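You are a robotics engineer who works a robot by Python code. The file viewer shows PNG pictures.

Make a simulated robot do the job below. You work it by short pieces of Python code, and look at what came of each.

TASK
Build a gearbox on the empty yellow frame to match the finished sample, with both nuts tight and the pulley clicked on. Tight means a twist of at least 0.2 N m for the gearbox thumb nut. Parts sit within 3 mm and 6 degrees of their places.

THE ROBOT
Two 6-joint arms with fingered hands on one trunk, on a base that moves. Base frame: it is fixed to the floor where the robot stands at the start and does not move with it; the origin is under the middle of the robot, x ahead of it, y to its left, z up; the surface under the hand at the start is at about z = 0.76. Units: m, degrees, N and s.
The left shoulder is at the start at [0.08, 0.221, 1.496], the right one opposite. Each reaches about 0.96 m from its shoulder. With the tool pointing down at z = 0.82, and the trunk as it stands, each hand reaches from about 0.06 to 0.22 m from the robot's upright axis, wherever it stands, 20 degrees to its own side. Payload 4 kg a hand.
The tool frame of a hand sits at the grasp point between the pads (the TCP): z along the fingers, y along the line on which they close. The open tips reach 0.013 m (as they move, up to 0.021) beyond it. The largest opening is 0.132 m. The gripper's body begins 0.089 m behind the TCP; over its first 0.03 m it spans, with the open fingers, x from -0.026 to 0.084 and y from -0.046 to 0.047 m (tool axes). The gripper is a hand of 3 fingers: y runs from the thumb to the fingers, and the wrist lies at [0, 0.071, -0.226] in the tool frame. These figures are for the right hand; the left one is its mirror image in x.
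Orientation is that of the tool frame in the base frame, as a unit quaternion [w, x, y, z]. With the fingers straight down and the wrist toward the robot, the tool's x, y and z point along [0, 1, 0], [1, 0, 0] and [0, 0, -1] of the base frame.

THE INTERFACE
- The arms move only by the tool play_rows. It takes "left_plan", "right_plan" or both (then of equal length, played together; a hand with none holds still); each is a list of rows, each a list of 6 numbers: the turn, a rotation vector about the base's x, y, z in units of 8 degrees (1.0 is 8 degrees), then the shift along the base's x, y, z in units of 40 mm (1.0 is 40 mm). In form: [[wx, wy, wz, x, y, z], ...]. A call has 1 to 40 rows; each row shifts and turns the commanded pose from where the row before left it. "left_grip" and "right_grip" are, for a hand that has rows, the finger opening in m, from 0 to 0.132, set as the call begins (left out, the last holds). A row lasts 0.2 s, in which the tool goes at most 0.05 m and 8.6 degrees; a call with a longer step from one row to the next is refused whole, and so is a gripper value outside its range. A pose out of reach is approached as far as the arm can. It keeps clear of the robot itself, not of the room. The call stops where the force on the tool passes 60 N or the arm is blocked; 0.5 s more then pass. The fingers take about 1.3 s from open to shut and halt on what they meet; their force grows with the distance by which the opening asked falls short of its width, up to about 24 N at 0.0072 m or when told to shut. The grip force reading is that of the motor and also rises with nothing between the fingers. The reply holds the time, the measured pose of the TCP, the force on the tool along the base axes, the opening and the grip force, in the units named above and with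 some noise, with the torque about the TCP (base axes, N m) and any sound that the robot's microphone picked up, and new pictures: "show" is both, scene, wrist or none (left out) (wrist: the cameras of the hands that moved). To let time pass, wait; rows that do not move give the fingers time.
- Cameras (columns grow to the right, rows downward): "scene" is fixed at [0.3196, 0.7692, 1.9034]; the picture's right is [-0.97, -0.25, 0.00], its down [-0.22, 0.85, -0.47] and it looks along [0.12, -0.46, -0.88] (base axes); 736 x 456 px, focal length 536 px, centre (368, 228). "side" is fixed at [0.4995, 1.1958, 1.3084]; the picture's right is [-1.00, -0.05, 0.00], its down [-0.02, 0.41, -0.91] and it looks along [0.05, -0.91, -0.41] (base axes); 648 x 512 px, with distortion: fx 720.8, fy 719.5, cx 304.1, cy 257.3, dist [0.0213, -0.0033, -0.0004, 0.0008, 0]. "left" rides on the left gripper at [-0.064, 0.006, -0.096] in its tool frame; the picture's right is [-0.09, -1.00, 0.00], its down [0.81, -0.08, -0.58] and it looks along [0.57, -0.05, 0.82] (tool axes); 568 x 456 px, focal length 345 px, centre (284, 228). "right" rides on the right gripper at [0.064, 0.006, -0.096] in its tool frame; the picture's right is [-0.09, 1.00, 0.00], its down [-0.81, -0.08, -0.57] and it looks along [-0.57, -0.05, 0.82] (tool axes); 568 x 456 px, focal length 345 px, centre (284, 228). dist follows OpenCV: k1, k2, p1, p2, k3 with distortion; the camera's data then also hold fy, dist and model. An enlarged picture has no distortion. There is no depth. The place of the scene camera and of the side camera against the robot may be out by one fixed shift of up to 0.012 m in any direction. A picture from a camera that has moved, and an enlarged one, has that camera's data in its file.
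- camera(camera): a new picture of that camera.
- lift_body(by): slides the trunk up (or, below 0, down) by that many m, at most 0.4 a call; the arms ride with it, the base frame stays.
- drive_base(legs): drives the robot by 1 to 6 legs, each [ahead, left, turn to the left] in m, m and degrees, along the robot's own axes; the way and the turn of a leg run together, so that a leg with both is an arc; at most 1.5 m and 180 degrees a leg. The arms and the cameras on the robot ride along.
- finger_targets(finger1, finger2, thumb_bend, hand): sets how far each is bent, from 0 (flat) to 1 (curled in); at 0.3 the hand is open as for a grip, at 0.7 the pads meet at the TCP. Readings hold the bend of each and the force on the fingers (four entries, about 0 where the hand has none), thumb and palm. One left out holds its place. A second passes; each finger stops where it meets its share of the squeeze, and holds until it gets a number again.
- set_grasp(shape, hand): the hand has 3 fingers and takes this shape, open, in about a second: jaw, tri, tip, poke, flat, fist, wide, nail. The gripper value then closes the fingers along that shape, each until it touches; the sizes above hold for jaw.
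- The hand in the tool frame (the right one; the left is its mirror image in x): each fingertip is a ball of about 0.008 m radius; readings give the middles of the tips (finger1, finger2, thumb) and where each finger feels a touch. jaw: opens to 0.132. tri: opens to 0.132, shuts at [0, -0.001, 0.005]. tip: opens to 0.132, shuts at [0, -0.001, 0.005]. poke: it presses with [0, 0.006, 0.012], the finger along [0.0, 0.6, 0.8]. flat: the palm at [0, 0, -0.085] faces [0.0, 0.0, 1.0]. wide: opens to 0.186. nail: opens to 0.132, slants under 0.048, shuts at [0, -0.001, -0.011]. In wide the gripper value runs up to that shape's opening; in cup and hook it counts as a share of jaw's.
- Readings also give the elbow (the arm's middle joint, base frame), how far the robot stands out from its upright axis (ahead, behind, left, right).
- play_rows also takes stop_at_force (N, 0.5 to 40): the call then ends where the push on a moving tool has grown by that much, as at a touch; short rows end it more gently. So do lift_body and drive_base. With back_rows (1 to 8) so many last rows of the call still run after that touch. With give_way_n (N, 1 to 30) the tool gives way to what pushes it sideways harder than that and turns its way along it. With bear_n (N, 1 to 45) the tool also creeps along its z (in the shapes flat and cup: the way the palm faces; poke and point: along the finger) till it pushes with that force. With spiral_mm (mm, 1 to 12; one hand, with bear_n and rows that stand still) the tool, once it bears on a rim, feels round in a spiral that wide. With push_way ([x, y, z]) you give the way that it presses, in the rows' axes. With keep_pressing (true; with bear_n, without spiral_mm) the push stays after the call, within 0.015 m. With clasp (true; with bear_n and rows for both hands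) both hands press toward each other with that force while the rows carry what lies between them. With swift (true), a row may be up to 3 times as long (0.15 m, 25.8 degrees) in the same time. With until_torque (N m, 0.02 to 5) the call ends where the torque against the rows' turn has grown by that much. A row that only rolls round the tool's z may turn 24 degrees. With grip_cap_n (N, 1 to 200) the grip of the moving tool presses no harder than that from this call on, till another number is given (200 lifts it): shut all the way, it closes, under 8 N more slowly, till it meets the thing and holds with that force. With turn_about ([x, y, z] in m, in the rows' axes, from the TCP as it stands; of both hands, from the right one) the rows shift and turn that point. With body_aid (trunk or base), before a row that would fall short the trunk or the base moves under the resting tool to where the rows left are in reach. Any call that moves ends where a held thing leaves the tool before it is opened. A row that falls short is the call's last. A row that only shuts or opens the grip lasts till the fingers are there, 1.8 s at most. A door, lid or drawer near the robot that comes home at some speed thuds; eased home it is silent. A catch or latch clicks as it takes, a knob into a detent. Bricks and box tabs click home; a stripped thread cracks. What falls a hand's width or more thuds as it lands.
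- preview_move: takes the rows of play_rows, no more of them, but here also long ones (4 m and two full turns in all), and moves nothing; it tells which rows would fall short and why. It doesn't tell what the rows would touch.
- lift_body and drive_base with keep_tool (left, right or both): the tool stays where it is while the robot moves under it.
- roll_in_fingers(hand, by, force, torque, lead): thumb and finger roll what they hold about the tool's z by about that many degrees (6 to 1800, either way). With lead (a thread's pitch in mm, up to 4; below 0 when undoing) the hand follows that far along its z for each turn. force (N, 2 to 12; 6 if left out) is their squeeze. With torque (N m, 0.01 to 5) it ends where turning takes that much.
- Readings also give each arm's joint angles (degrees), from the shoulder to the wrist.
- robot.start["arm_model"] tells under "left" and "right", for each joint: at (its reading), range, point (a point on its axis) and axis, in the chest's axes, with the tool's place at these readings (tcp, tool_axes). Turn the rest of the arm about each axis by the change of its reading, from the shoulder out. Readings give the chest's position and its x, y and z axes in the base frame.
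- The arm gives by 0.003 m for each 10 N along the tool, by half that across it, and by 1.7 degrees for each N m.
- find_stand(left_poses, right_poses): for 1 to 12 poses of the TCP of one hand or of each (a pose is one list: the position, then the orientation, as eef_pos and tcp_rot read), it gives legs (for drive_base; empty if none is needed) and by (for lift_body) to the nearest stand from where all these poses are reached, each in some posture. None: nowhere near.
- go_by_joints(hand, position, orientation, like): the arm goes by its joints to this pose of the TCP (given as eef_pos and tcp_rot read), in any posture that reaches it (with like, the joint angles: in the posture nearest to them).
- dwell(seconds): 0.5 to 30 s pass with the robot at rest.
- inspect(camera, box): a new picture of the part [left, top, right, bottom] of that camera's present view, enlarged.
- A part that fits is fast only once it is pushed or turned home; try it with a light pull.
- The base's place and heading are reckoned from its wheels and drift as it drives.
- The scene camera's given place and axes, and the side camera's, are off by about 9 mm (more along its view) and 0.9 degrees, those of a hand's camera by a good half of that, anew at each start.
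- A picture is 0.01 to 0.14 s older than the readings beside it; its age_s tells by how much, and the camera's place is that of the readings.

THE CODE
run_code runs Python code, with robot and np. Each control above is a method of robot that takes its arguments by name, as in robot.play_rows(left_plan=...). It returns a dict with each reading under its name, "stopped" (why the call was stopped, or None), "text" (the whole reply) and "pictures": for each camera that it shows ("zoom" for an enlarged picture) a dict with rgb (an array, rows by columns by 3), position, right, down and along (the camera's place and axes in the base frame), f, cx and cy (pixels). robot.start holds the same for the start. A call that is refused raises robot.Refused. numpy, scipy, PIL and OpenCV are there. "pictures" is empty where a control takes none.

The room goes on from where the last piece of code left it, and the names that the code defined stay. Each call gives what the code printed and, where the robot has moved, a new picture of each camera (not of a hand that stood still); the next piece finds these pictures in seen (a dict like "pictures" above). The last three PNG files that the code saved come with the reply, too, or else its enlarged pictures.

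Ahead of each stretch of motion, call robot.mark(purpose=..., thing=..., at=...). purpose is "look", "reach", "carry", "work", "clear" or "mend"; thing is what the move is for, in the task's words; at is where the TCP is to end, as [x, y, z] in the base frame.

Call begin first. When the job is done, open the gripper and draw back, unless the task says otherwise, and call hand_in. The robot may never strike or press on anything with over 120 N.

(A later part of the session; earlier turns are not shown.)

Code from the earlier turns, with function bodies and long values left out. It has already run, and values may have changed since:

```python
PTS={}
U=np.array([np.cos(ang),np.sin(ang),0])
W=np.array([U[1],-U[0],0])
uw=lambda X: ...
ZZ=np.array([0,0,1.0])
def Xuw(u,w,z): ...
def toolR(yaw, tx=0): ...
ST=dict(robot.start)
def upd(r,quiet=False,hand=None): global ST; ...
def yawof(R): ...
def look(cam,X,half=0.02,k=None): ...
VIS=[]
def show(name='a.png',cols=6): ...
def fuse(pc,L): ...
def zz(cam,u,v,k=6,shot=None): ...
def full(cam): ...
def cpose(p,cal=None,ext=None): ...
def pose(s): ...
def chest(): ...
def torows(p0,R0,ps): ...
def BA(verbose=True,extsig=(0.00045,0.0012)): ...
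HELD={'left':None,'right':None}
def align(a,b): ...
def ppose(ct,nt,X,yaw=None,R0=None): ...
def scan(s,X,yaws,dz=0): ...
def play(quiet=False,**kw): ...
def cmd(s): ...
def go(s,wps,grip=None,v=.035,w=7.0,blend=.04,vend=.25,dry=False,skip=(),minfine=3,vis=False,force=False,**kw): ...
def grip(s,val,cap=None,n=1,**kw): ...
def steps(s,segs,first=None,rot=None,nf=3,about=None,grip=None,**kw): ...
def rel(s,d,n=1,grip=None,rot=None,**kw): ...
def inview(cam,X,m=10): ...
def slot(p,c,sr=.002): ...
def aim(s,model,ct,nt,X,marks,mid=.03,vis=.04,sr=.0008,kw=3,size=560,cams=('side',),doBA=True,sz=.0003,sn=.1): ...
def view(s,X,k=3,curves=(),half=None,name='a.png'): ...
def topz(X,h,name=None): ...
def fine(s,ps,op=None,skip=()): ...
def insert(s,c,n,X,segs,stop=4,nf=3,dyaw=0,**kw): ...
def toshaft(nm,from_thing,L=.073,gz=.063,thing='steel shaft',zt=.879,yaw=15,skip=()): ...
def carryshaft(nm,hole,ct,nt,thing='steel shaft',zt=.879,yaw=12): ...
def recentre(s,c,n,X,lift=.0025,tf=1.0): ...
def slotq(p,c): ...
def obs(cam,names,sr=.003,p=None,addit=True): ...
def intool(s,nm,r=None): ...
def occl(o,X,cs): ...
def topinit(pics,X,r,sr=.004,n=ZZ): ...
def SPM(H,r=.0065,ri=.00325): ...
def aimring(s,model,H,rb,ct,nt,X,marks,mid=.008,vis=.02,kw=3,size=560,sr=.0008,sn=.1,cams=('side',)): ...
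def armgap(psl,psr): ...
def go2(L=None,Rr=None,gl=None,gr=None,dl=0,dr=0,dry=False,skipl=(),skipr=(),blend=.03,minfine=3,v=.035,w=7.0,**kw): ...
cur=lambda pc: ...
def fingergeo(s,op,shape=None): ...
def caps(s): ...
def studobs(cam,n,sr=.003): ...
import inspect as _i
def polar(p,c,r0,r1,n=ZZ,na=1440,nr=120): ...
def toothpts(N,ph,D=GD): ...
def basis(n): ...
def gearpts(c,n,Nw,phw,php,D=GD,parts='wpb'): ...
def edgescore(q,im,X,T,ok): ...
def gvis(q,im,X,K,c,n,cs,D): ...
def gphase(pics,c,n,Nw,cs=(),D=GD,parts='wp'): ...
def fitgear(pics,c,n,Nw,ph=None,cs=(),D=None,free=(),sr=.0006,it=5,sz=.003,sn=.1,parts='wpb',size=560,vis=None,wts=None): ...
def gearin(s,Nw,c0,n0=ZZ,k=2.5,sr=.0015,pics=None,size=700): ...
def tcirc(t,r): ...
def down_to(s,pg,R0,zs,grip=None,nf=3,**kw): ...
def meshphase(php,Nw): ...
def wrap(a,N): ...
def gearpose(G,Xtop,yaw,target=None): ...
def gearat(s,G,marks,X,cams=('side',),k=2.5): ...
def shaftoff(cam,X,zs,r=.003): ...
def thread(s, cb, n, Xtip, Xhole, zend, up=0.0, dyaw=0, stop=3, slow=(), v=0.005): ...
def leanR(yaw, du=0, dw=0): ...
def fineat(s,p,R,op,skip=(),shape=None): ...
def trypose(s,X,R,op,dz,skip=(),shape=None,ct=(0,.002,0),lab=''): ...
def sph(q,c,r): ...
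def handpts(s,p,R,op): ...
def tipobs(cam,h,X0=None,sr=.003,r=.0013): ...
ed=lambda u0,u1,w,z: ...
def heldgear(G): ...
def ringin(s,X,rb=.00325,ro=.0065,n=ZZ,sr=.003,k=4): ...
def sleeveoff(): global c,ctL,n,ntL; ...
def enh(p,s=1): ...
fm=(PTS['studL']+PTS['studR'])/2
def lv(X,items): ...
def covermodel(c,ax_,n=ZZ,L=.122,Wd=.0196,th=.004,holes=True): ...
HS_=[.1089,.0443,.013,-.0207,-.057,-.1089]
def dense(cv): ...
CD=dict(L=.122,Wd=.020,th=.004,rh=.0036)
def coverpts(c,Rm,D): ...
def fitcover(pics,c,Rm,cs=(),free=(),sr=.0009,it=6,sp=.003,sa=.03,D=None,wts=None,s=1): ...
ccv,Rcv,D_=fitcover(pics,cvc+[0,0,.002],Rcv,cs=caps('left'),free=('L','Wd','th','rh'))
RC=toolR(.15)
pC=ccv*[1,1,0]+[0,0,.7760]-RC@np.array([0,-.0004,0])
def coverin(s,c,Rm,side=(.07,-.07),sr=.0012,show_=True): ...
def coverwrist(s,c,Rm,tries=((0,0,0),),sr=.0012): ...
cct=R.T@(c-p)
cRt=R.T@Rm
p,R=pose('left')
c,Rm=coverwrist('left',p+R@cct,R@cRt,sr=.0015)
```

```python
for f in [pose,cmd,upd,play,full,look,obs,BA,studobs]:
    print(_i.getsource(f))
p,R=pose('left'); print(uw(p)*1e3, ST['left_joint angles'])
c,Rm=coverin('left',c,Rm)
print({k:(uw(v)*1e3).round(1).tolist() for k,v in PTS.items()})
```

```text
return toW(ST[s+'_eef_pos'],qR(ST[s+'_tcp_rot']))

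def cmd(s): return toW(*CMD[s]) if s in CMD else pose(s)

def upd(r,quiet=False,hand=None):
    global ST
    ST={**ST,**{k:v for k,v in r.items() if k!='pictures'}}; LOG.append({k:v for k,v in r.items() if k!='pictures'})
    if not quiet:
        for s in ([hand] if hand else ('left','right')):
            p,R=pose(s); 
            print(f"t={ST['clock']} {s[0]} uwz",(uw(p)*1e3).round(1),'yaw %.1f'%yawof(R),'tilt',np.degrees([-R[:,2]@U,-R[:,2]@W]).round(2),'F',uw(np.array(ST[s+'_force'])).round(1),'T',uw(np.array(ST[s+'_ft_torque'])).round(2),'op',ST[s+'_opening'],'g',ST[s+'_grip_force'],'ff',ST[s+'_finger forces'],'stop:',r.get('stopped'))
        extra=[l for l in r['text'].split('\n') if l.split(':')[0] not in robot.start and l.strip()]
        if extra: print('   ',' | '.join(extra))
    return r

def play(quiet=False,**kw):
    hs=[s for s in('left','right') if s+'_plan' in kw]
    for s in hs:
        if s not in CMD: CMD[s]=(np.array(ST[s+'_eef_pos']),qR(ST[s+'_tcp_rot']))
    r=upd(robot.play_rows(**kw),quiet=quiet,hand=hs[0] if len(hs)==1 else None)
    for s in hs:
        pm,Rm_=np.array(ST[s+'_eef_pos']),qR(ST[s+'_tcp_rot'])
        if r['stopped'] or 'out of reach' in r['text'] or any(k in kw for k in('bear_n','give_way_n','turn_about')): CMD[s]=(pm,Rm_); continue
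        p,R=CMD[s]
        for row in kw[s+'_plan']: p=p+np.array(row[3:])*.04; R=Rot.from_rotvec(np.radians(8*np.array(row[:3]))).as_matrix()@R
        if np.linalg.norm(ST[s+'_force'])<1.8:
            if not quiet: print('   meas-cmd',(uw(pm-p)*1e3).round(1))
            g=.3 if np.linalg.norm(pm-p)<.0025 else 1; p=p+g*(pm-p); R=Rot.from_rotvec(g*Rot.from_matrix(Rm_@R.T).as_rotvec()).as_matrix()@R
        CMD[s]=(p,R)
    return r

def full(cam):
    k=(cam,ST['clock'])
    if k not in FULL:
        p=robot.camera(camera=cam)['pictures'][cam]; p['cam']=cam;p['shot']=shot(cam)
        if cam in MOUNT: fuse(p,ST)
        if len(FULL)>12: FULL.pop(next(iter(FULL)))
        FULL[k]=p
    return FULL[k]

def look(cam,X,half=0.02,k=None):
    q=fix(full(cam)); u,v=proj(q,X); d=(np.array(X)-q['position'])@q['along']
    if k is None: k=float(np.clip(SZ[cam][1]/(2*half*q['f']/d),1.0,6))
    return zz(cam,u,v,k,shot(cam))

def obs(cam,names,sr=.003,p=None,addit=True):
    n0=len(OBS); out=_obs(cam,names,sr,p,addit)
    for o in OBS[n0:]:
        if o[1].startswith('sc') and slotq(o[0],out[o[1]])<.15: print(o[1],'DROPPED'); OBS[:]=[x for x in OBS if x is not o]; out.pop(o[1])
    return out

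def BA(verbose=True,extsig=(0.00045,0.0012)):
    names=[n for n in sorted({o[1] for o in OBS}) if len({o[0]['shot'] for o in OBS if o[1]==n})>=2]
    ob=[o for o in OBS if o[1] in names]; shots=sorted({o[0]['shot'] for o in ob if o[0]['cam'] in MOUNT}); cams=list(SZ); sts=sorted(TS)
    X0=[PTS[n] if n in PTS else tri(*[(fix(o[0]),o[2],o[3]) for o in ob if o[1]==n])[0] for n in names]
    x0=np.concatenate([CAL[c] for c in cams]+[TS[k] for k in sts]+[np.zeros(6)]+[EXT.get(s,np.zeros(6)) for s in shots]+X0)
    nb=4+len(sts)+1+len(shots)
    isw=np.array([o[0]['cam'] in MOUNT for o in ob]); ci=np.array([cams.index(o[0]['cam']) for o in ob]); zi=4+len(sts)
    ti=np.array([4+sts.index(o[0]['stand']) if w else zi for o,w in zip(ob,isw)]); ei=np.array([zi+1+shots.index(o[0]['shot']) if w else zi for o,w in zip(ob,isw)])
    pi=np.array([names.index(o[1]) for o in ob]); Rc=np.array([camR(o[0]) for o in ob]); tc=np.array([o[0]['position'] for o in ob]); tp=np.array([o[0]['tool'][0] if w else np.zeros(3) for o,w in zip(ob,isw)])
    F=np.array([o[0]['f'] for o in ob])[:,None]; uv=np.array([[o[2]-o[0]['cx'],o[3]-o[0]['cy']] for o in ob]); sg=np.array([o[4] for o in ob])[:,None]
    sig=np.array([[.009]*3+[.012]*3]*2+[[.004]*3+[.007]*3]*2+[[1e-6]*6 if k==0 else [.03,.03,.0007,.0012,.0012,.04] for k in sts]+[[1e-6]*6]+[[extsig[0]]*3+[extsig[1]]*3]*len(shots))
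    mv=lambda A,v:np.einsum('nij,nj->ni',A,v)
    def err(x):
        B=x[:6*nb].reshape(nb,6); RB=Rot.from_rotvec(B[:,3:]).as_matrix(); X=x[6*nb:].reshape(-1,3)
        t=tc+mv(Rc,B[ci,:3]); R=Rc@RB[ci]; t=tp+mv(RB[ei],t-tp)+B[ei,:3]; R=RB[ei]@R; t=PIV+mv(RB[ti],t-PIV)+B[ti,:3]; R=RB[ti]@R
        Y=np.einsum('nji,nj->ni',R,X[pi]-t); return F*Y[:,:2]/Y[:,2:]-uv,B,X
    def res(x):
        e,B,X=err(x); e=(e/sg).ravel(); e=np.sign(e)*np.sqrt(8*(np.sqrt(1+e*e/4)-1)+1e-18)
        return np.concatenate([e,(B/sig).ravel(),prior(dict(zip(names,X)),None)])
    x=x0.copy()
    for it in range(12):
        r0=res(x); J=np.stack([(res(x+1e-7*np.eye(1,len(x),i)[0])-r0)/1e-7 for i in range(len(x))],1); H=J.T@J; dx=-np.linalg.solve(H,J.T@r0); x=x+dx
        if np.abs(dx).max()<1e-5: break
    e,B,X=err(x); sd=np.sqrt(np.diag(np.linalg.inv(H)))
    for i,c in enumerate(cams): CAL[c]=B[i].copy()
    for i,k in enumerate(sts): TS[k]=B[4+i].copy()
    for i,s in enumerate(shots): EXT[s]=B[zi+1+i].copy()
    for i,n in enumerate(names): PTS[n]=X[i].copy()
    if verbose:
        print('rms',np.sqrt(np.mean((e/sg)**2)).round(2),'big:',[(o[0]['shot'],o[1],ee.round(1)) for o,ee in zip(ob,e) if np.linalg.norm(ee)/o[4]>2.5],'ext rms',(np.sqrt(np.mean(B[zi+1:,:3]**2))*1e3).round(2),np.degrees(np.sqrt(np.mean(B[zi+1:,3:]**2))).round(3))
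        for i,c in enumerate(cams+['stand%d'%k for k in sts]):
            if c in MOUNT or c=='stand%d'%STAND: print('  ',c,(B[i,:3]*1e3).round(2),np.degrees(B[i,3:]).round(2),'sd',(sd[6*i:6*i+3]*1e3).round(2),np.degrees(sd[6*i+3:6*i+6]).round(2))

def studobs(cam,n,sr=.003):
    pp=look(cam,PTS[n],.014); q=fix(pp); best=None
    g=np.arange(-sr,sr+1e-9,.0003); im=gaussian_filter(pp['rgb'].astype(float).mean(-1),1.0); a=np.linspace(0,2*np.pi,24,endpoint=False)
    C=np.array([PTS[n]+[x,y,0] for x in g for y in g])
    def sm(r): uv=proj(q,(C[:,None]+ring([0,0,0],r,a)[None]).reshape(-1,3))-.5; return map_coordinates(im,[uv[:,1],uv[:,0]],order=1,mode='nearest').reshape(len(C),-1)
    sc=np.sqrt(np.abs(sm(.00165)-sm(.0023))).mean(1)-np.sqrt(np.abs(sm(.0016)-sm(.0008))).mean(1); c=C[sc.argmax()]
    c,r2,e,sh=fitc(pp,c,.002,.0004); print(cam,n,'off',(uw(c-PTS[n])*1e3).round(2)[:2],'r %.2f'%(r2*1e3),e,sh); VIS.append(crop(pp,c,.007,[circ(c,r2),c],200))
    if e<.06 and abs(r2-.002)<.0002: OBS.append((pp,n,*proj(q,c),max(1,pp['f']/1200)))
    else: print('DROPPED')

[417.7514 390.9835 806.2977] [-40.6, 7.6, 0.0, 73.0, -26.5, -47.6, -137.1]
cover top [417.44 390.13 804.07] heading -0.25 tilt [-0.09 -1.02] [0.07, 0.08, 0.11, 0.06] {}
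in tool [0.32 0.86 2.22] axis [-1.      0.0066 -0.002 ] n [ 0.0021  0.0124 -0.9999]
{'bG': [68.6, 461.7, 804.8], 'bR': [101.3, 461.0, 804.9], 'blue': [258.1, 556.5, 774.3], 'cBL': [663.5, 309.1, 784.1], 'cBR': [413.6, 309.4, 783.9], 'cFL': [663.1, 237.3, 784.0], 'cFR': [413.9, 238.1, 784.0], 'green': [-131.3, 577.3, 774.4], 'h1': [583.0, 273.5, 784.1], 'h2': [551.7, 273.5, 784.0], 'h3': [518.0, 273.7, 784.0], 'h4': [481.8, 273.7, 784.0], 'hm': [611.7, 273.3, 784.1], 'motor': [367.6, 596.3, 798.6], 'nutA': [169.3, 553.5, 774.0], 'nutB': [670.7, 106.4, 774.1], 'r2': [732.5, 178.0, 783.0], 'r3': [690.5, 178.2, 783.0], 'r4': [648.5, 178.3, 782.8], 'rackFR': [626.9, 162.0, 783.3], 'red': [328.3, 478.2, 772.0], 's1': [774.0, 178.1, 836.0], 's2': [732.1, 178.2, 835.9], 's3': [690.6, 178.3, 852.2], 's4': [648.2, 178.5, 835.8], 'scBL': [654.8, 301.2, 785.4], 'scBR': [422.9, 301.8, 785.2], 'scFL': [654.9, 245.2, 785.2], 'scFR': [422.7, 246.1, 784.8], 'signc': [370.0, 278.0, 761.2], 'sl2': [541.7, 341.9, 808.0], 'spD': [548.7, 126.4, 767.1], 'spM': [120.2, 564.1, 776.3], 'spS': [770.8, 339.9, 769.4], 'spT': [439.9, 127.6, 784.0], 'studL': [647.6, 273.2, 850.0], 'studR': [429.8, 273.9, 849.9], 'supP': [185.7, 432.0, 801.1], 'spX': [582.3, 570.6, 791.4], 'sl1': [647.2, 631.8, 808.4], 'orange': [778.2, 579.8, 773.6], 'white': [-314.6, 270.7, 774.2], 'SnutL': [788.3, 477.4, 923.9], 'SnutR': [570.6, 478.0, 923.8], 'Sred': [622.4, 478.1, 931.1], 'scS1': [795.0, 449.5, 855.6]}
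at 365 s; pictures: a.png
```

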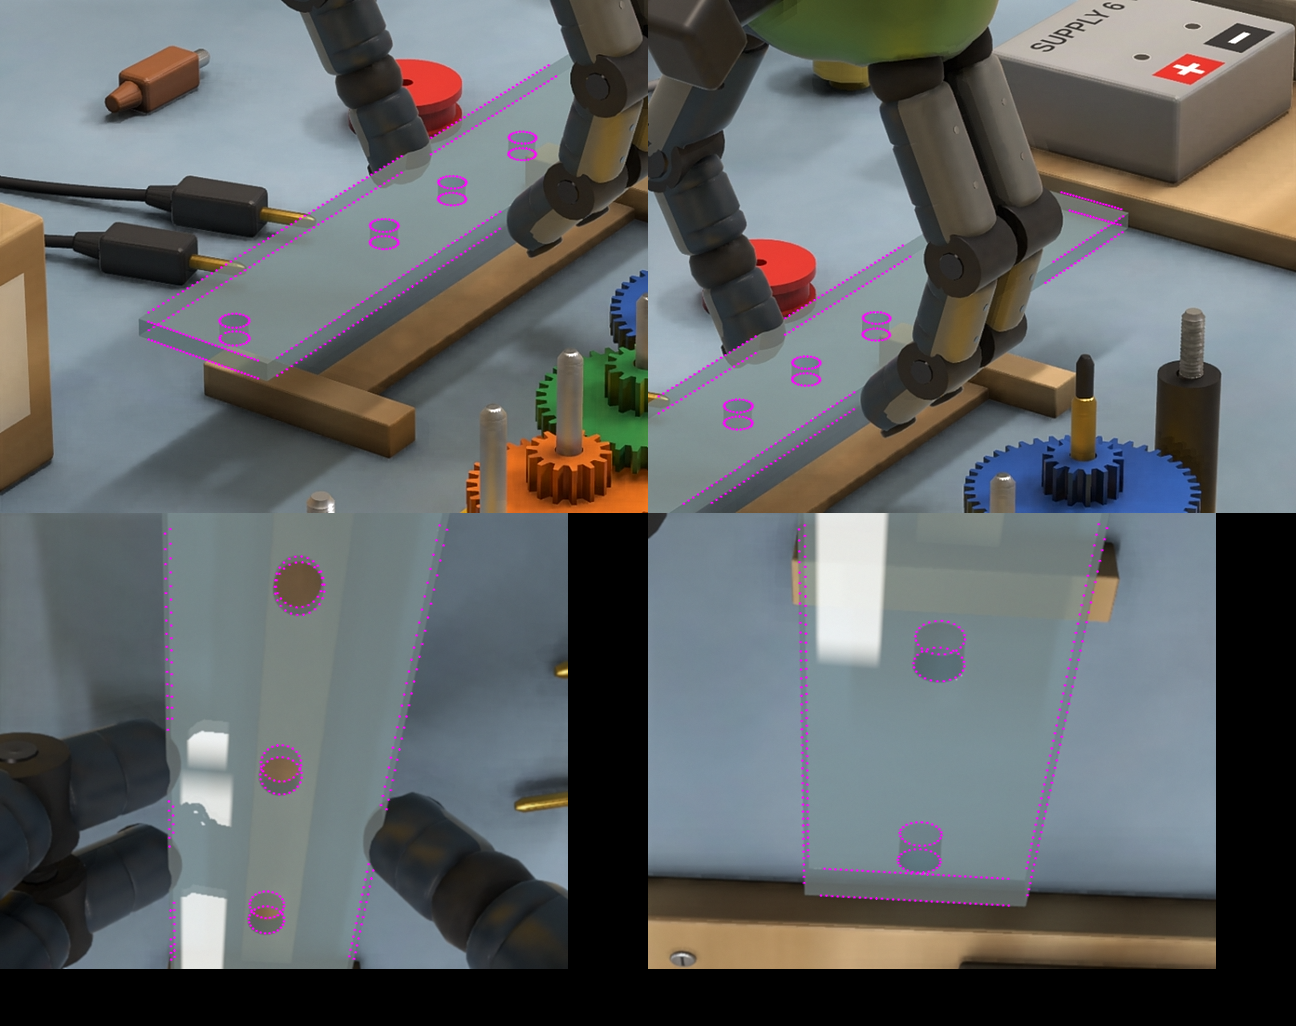

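```python
p,R=pose('left'); cct=R.T@(c-p); cRt=R.T@Rm
cct=(cct+np.array([.00016,.00104,.00154]))/2
HELD['left']=[(cct+cRt@np.array([a,b,-.0025]),.004) for a in np.linspace(-.119,.119,25) for b in(-.017,0,.017)]
sd=(PTS['studL']-PTS['studR'])*[1,1,0]; sd/=np.linalg.norm(sd); fm=(PTS['studL']+PTS['studR'])/2
Rtar=np.stack([sd,np.cross(ZZ,sd),ZZ],1); print(np.linalg.det(Rtar),np.linalg.det(Rm))
Rh=Rtar@cRt.T; Xh=fm*[1,1,0]+[0,0,.8685]; ph=Xh-Rh@cct; print(uw(ph)*1e3,yawof(Rh))
wp=[(Xuw(.44,.378,.872),R),(Xuw(.52,.295,.885),Rh),(ph,Rh)]
ps=go('left',wp,dry=True,blend=.03)
P=go2(wp,None,dry=True)
print(uw(np.array([x[0] for x in ps]))*1e3 if False else [ (uw(x[0])*1e3).round().tolist() for x in ps])
```

```text
1.0000000000000002 0.9999999999999991
[538.9639 274.4994 870.3682] -0.18776937571204355
left 9 rows; unreachable [] clear {'sign': (0.028, 0), 'sample': (0.076, 1), 'wall': (0.255, 0), 'col': (0.03, 8)} 
   q end [ -29.  -18.    0.  109.  -15.  -55. -156.] J4min 76 J6 -59..-49 |J7|max 156
   near (mm,row): {'h4s': (5, 8), 'studL': (14, 8), 'studR': (14, 8), 'h1s': (21, 8), 'h2s': (21, 8)}
left 9 rows; unreachable [] clear {'sign': (0.028, 0), 'sample': (0.076, 1), 'wall': (0.255, 0), 'col': (0.03, 8)} 
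   q end [ -29.  -18.    0.  109.  -15.  -55. -156.] J4min 76 J6 -59..-49 |J7|max 156
   near (mm,row): {'h4s': (5, 8), 'studL': (14, 8), 'studR': (14, 8), 'h1s': (21, 8), 'h2s': (21, 8)}
   rows 9 gap between arms (0.106, 1)
   ok every row is in reach
left 
[[422.0, 388.0, 819.0], [429.0, 384.0, 840.0], [443.0, 374.0, 866.0], [464.0, 353.0, 876.0], [486.0, 330.0, 879.0], [506.0, 310.0, 882.0], [521.0, 293.0, 880.0], [532.0, 282.0, 875.0], [539.0, 274.0, 870.0]]
at 365 s; pictures: scene, side
```

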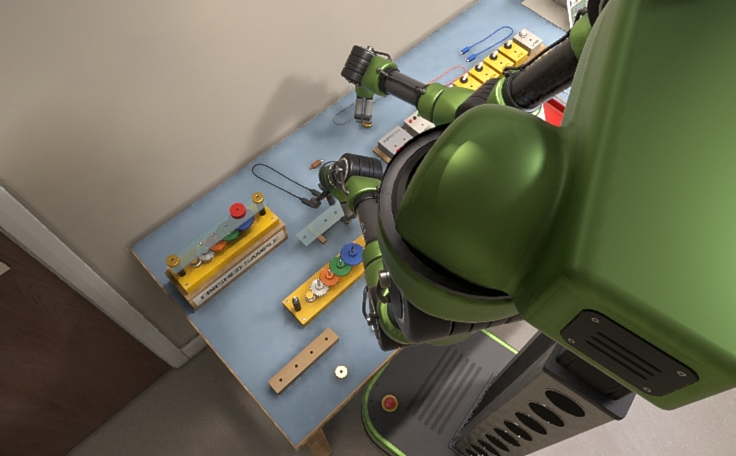

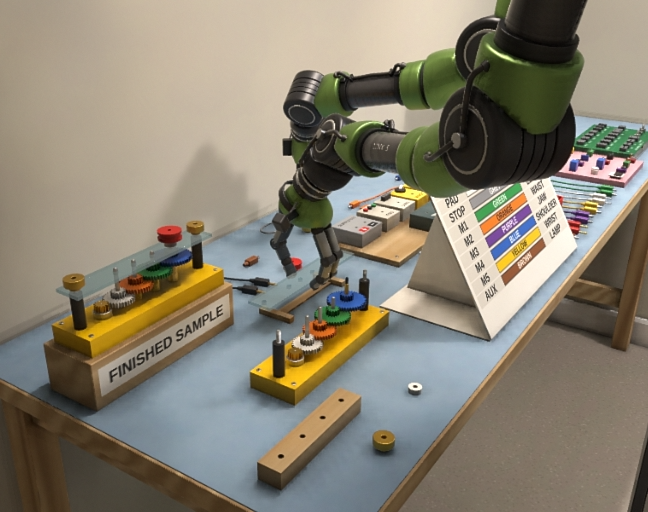

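```python
robot.mark(purpose='carry',thing='gearbox cover',at=[float(x) for x in (fm*[1,1,0]+[0,0,.84])])
go('left',wp,v=.025,blend=.03)
p,R=pose('left'); c=p+R@cct; Rm=R@cRt
obs('left',['scFL','scBL','scFR','scBR'],.003); show('b.png')
c,Rm=coverin('left',c,Rm)
```

```text
left 11 rows; unreachable [] clear {'sign': (0.028, 0), 'sample': (0.075, 1), 'wall': (0.254, 0), 'col': (0.03, 10)} 
   q end [ -29.  -18.    0.  109.  -15.  -55. -156.] J4min 75 J6 -59..-49 |J7|max 156
   near (mm,row): {'h4s': (5, 10), 'studL': (14, 10), 'studR': (14, 10), 'h1s': (21, 10), 'h2s': (21, 10)}
t=368.3 l uwz [538.4 274.3 870.7] yaw -0.1 tilt [0.33 0.96] F [-0.1  0.4 -0.6] T [-0.01 -0.01 -0.03] op 0.0364 g 9.0 ff [3.9, 4.5, 0.0, 0.0, 8.3, 0.0] stop: None
    left_touch: [[-0.0121, 0.0203, 0.0056], [0.0108, 0.0204, 0.0047], [-0.0001, -0.0194, 0.0039]] | left joints allow a turn about the tool's z of: [10.0, -100.0]
   meas-cmd [-0.6 -0.2  0.3]
   miss [-0.3  0.6  0.5] q [-30.3, -17.6, 0.0, 109.7, -15.1, -55.7, -155.0]
scFL not in view
scBL not in view
left scFR off [ 0.58 -0.83] r 2.60 0 1 
left scBR off [ 0.79 -0.63] r 2.60 0 1 
scBR DROPPED
cover top [539.31 274.07 869.85] heading -0.44 tilt [-0.03  0.28] [0.07, 0.09, 0.12, 0.11] {}
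in tool [-0.67  1.02  1.  ] axis [-0.9999  0.0094 -0.0059] n [ 0.006   0.0119 -0.9999]
at 368 s; pictures: scene, left, side, b.png, a.png
```

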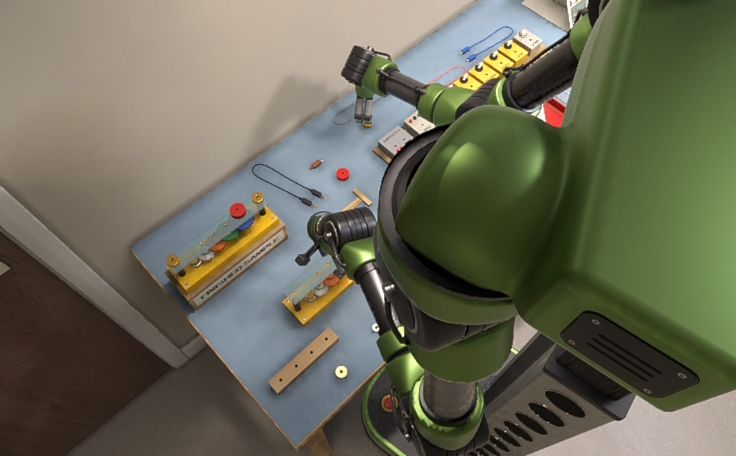

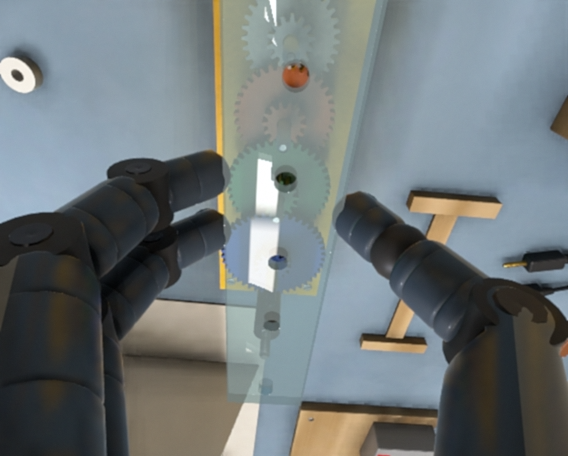

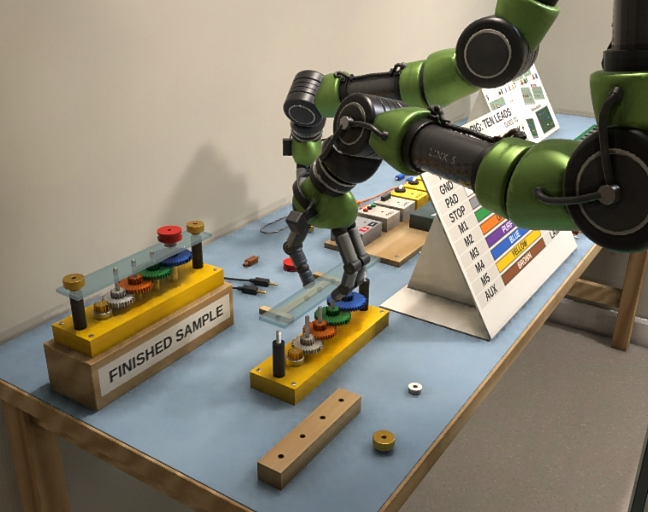

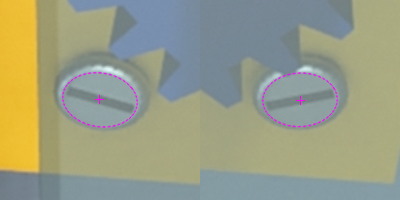

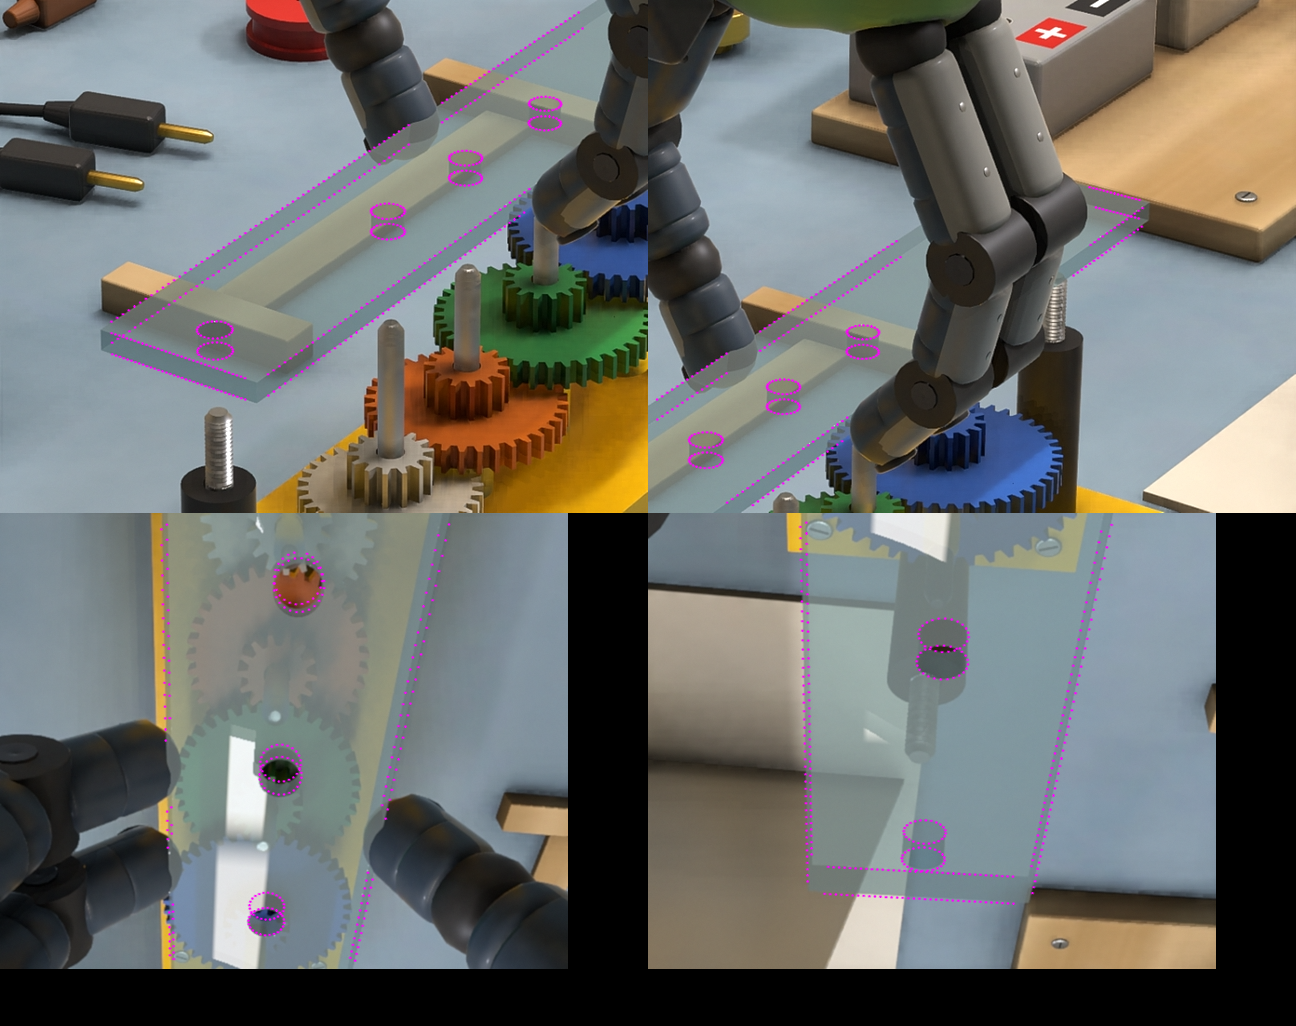

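```python
obs('left',['spD'],.003); studobs('left','studR'); studobs('side','studL'); show('b.png'); BA()
c,Rm=coverin('left',c,Rm)
print('off',(uw(c-fm)*1e3).round(2), 'stud heading %.2f'%np.degrees(np.arctan2((PTS['studL']-PTS['studR'])@W,(PTS['studL']-PTS['studR'])@U)))
for nme,s_ in zip(['studL','h1','h2','h3','h4','studR'],HS_): print(nme,(uw(c+s_*Rm[:,0]-PTS[nme])*1e3).round(2))
```

```text
left spD off [ 0.67 -0.53] r 8.96 0.028 0.9 
left studR off [ 0.53 -0.82] r 1.95 0.03 0.88
side studL off [-0.17 -0.02] r 1.97 0.053 0.72
rms 0.34 big: [] ext rms 0.26 0.015
   left [-0.83  1.22 -0.61] [0.4  0.26 0.15] sd [0.49 0.85 1.06] [0.1  0.11 0.07]
   right [-0.97  1.77 -5.05] [-0.08  0.12 -0.43] sd [0.35 0.79 1.09] [0.08 0.08 0.06]
   stand1 [ 0.48 -7.66 -0.08] [ 0.   -0.05 -0.7 ] sd [0.71 0.64 0.46] [0.06 0.06 0.09]
cover top [538.26 274.67 869.34] heading -0.43 tilt [0.04 0.23] [0.06, 0.06, 0.06, 0.03] {}
in tool [-0.04  0.83  1.59] axis [-1.      0.0085 -0.0048] n [ 0.0049  0.0125 -0.9999]
off [-0.47  1.15 19.42] stud heading -0.16
studL [-0.5   0.73 19.23]
h1 [-0.45  0.9  85.22]
h2 [-0.49  1.07 85.28]
h3 [-0.42  1.16 85.36]
h4 [-0.49  1.39 85.33]
studR [-0.54  1.74 19.42]
at 368 s; pictures: b.png, a.png
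```

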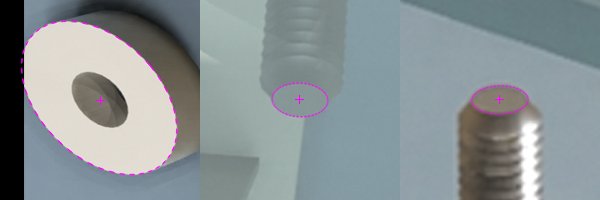

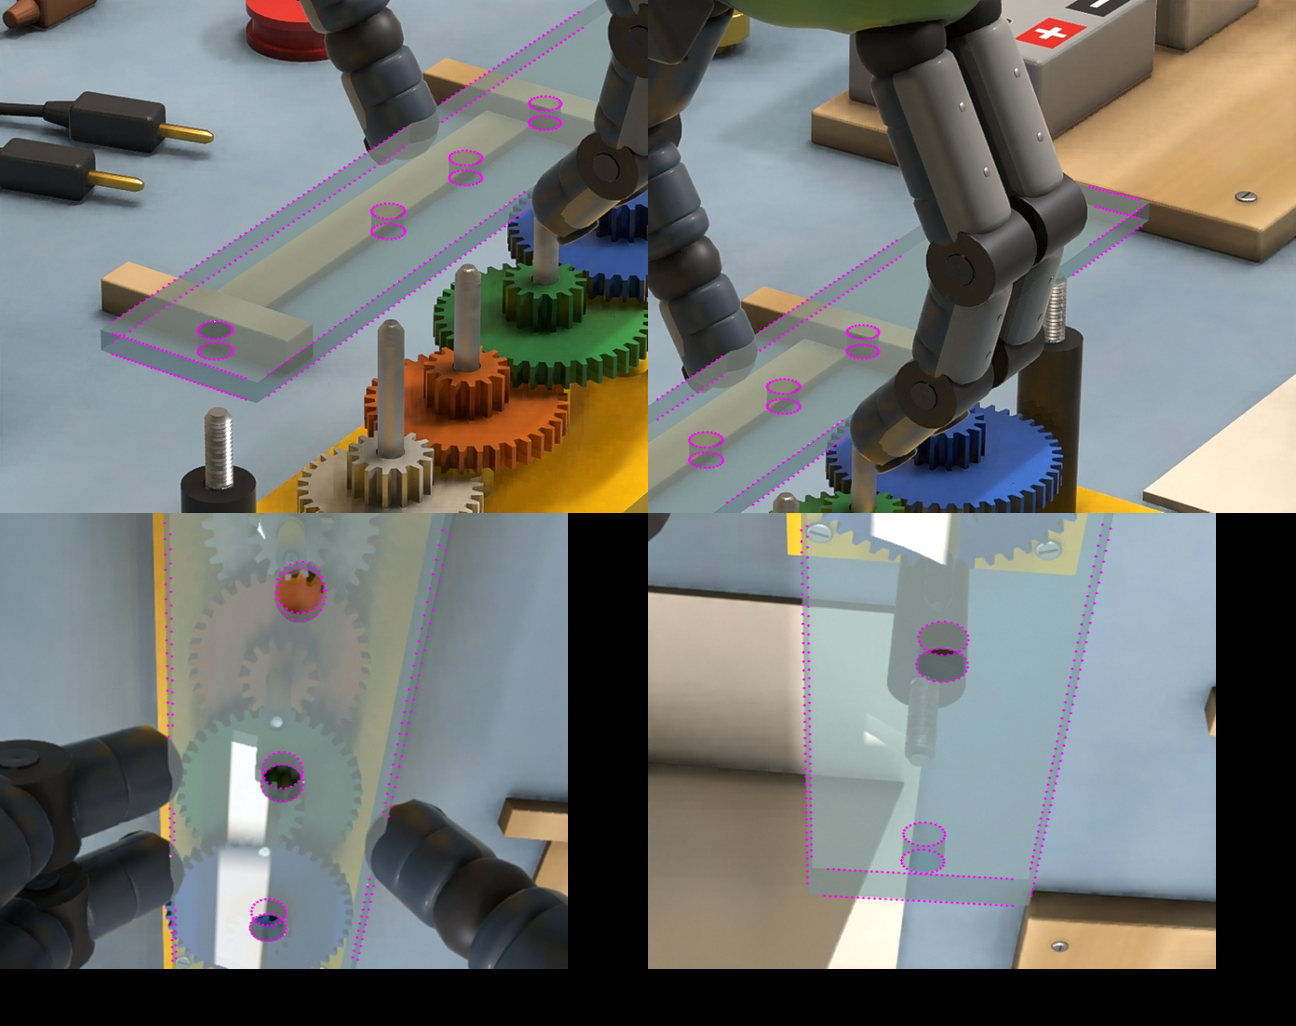

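```python
insert('left',c,Rm[:,2],fm,[(-3,2),(-9.3,4)],stop=3,nf=2,dyaw=.27)
p,R=pose('left'); cct=np.array([0,.00085,.0016]); c=p+R@cct; Rm=R@cRt
obs('left',['scFR','spD'],.003); studobs('left','studR'); show('b.png'); BA(verbose=False)
c,Rm=coverin('left',c,Rm)
for nme,s_ in zip(['studL','h1','h2','h3','h4','studR'],HS_): print(nme,(uw(c+s_*Rm[:,0]-PTS[nme])*1e3).round(2))
```

```text
t=370.1 l uwz [537.9 273.8 857.6] yaw 0.4 tilt [0.09 0.69] F [-0.2  0.  -0.5] T [-0.01  0.04 -0.01] op 0.0364 g 9.0 ff [3.9, 4.5, 0.0, 0.0, 8.4, 0.1] stop: None
    left_touch: [[-0.0121, 0.0203, 0.0051], [0.011, 0.0204, 0.005], [0.0006, -0.0202, 0.004]] | left joints allow a turn about the tool's z of: [10.0, -100.0]
   meas-cmd [-1.3  0.6 -0.6]
   part end vs place [-0.1 -0.   6.4]
left scFR off [-0.21 -0.92] r 2.60 0 1 
spD not in view
scFR DROPPED
left studR off [-0.14  0.1 ] r 2.00 0.077 0.76
DROPPED
cover top [539.   273.46 856.63] heading -0.90 tilt [-0.26 -0.11] [0.06, 0.05, 0.12, 0.06] {}
in tool [-0.44  0.84  1.29] axis [-0.9999  0.0084 -0.0057] n [ 0.0058  0.0129 -0.9999]
studL [ 0.23 -1.38  7.08]
h1 [ 0.29 -0.67 72.74]
h2 [ 0.25 -0.25 72.63]
h3 [ 0.33  0.12 72.54]
h4 [ 0.26  0.65 72.33]
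studR [0.22 1.42 6.15]
at 370 s; pictures: scene, left, side, b.png, a.png
```

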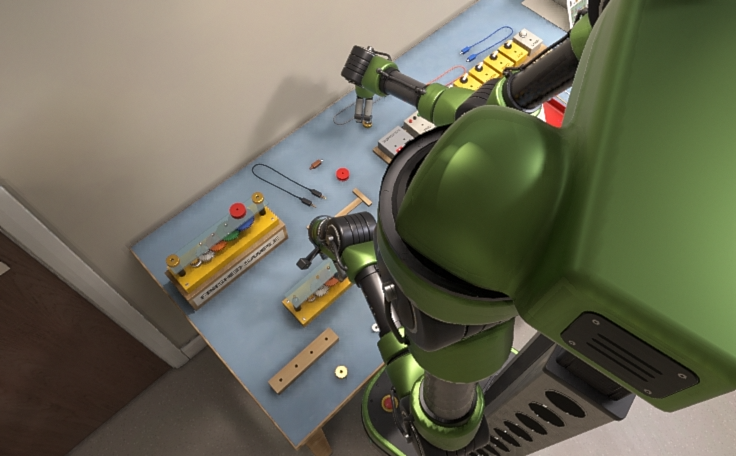

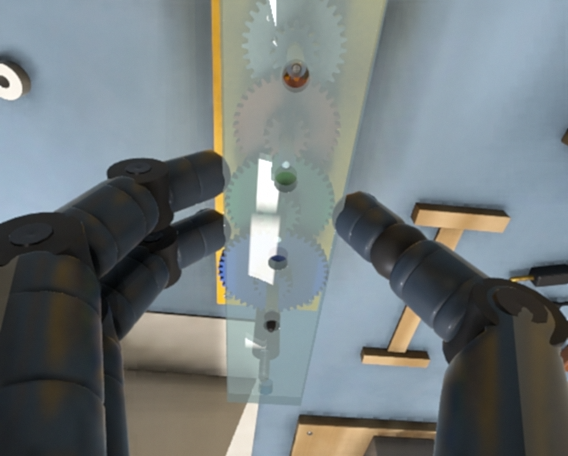

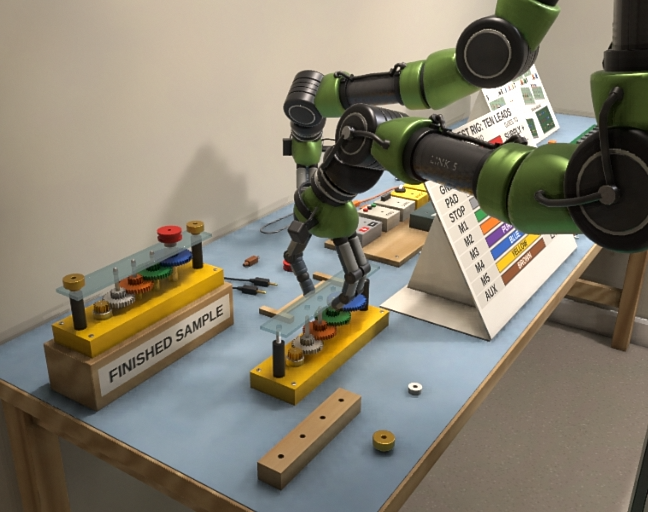

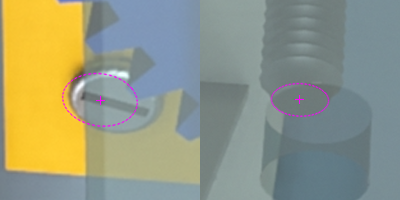

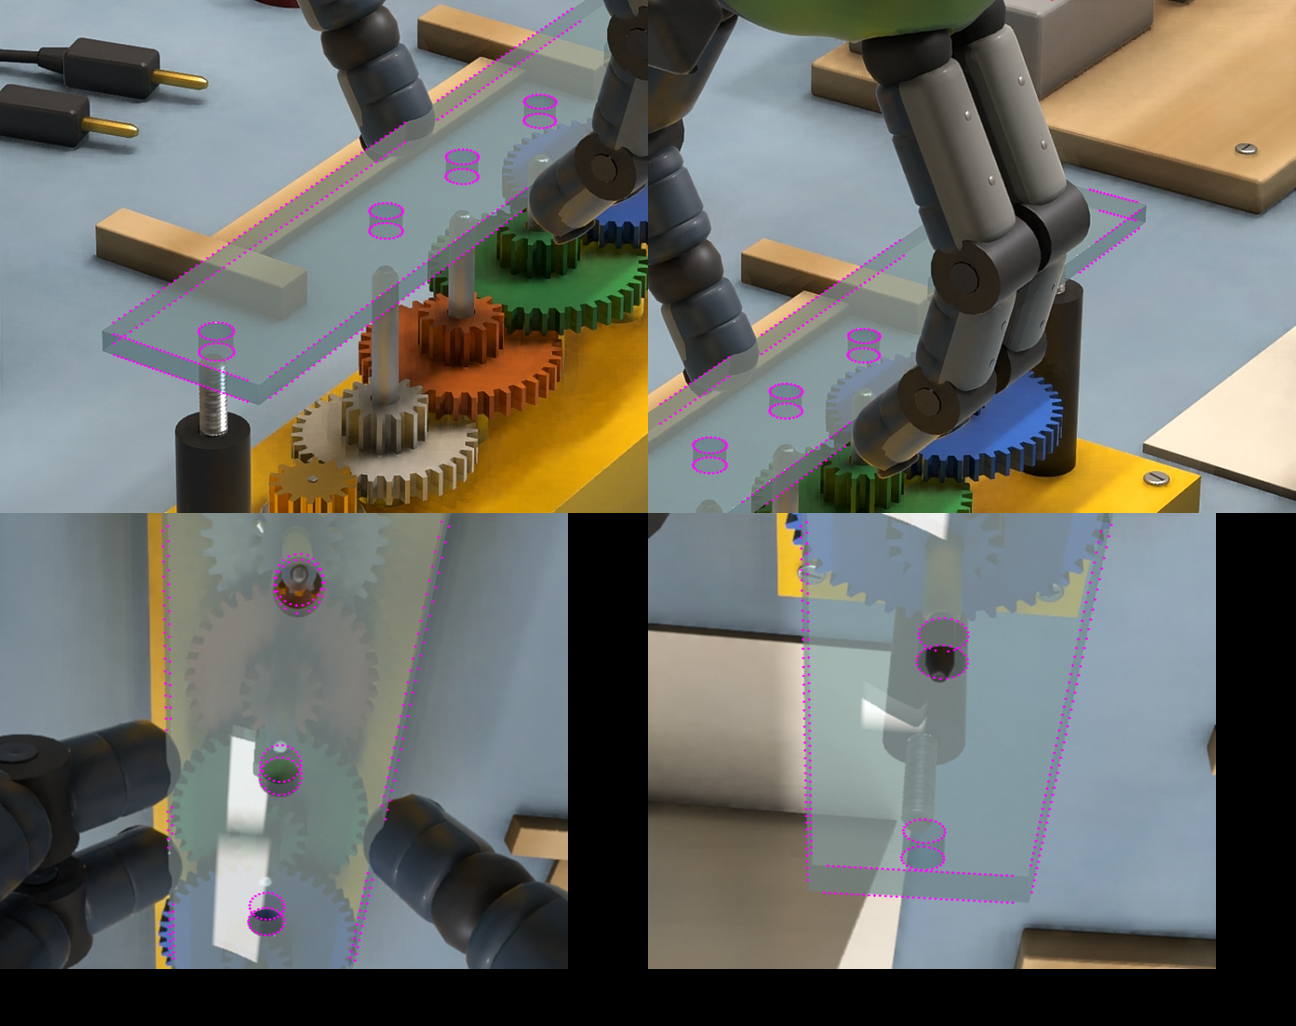

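```python
insert('left',c,Rm[:,2],fm,[(-.4,2),(-8.2,5)],stop=3,nf=2,dyaw=-.68)
p,R=pose('left'); c=p+R@cct; Rm=R@cRt
c,Rm=coverin('left',c,Rm)
for nme,s_ in zip(['studL','h1','h2','h3','h4','studR'],HS_): print(nme,(uw(c+s_*Rm[:,0]-PTS[nme])*1e3).round(2))
```

```text
t=371.8 l uwz [537.9 275.  849.1] yaw -0.2 tilt [0.81 0.57] F [-0.2  0.7 -1. ] T [0.04 0.02 0.02] op 0.0364 g 8.6 ff [4.0, 4.4, 0.0, 0.0, 8.5, 0.0] stop: None
    left_touch: [[-0.0117, 0.0201, 0.005], [0.0109, 0.0203, 0.005], [0.0003, -0.0196, 0.0035]] | left joints allow a turn about the tool's z of: [10.0, -100.0]
   meas-cmd [-0.6  1.5 -0.3]
   part end vs place [-0.3  0.1 -1.3]
cover top [538.65 273.63 849.01] heading -0.29 tilt [ 0.39 -0.12] [0.06, 0.07, 0.12, 0.12] {}
in tool [-0.69  0.89  0.92] axis [-0.9999  0.0091 -0.0066] n [ 0.0068  0.012  -0.9999]
studL [-0.11 -0.05 -1.76]
h1 [-0.05 -0.03 64.62]
h2 [-0.1   0.06 64.86]
h3 [-0.03  0.07 65.16]
h4 [-0.09  0.21 65.35]
studR [-0.14  0.43 -0.25]
at 372 s; pictures: scene, left, side, a.png
```

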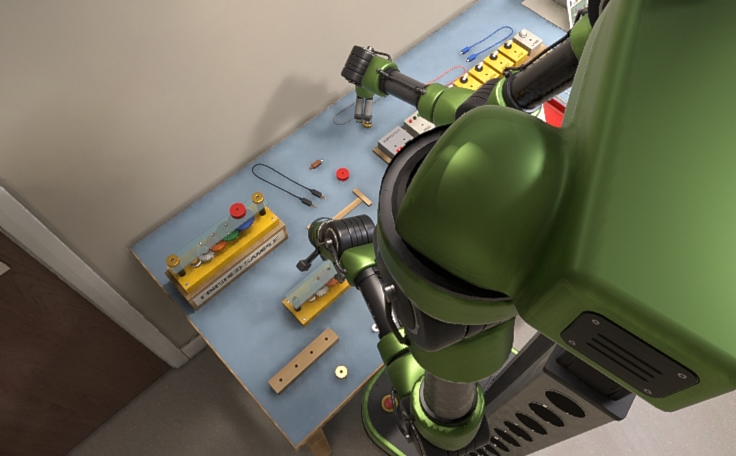

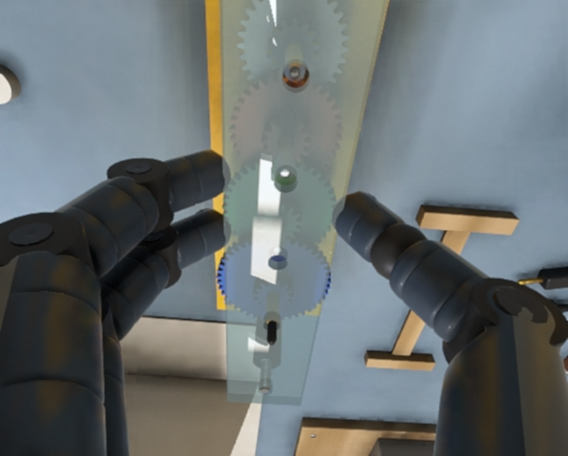

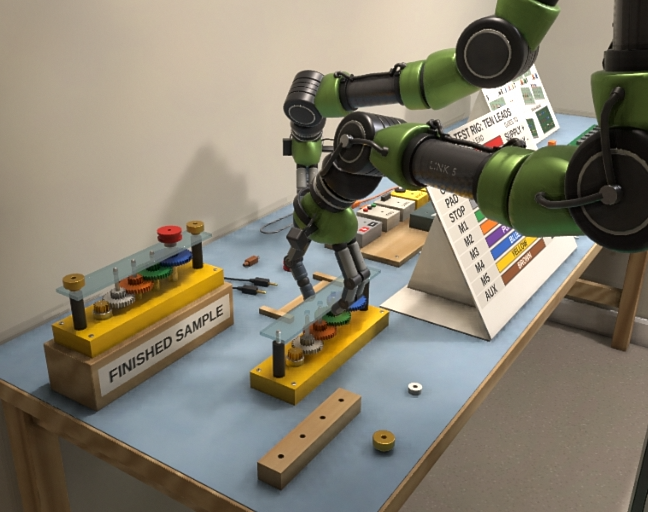

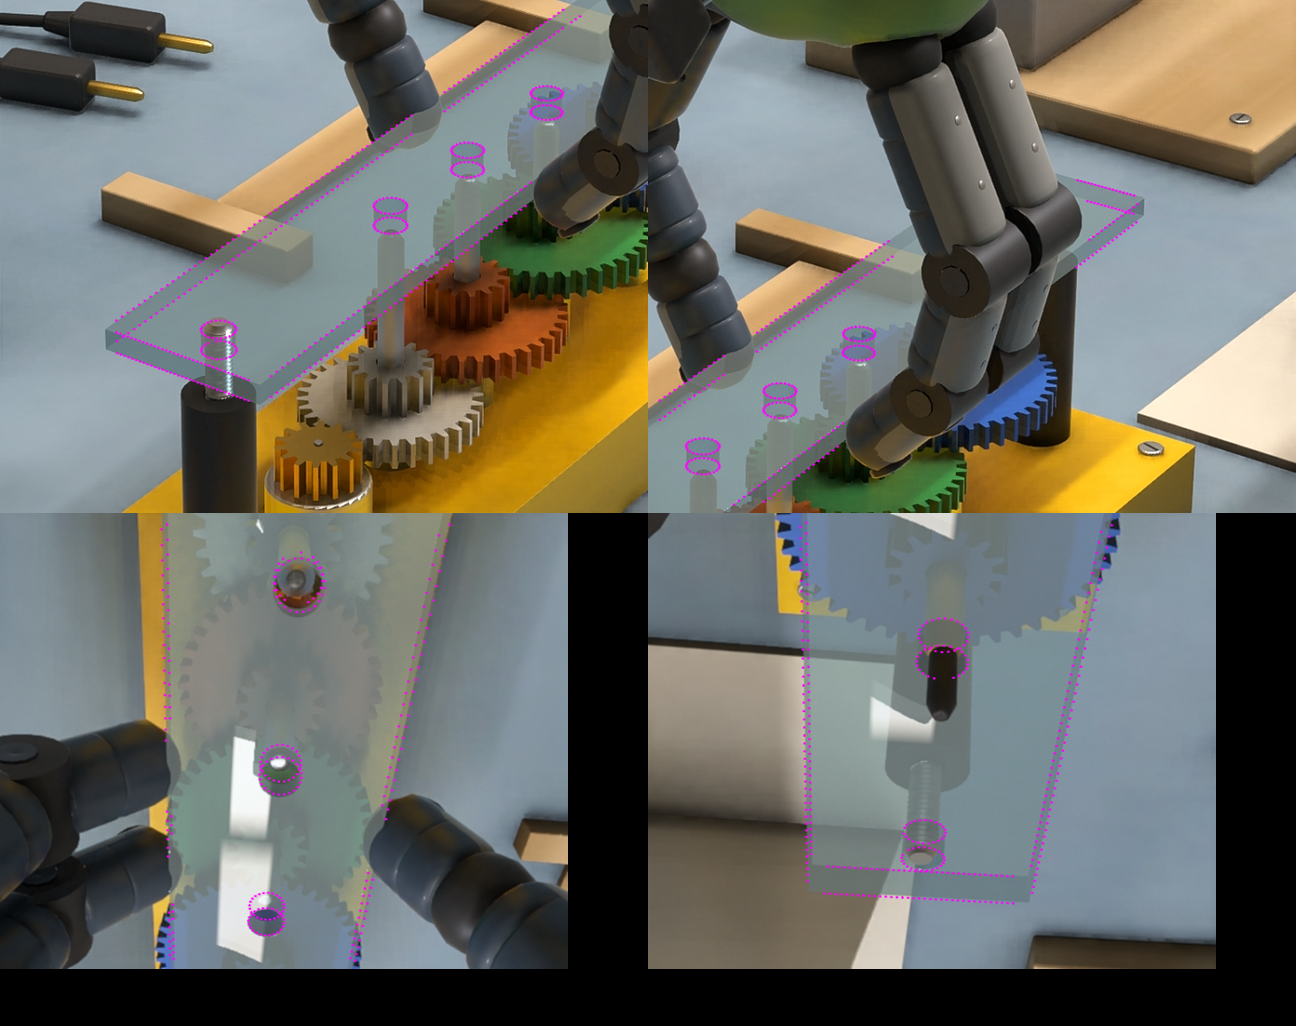

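```python
insert('left',c,(Rm[:,2]+ZZ)/np.linalg.norm(Rm[:,2]+ZZ),fm,[(-6,4),(-6.8,5)],stop=3,nf=3,dyaw=-.05)
p,R=pose('left'); c=p+R@cct; Rm=R@cRt
c,Rm=coverin('left',c,Rm)
for nme,s_ in zip(['studL','h1','h2','h3','h4','studR'],HS_): print(nme,(uw(c+s_*Rm[:,0]-PTS[nme])*1e3).round(2))
```

```text
t=374.4 l uwz [538.6 274.  838.3] yaw -0.2 tilt [-0.01  0.63] F [-0.4  0.8  0.3] T [-0.01  0.03 -0.02] op 0.0364 g 9.0 ff [4.4, 4.6, 0.1, 0.0, 8.7, 0.0] stop: stopped in row 9 (left hand): the force on the tool changed by as much as was asked; the commanded pose now lies on the row's line, as far along as the tool got
    left_touch: [[-0.0119, 0.0196, 0.0052], [0.011, 0.0207, 0.0045], [0.0001, -0.0205, 0.0042]] | left joints allow a turn about the tool's z of: [10.0, -110.0] | stopped in row 9 (left hand): the force on the tool changed by as much as was asked; the commanded pose now lies on the row's line, as far along as the tool got
   part end vs place [  0.8   0.1 -12.1]
cover top [538.85 273.58 837.75] heading -0.27 tilt [-0.08 -0.01] [0.06, 0.07, 0.04, 0.09] {}
in tool [0.01 0.88 0.97] axis [-1.      0.0084 -0.0019] n [ 0.002   0.0111 -0.9999]
studL [  0.09  -0.07 -12.13]
h1 [ 0.14 -0.07 53.73]
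h2 [ 0.1   0.01 53.71]
h3 [ 0.17  0.   53.73]
h4 [ 0.1   0.14 53.62]
studR [  0.05   0.34 -12.4 ]
at 374 s; pictures: scene, left, side, a.png
```

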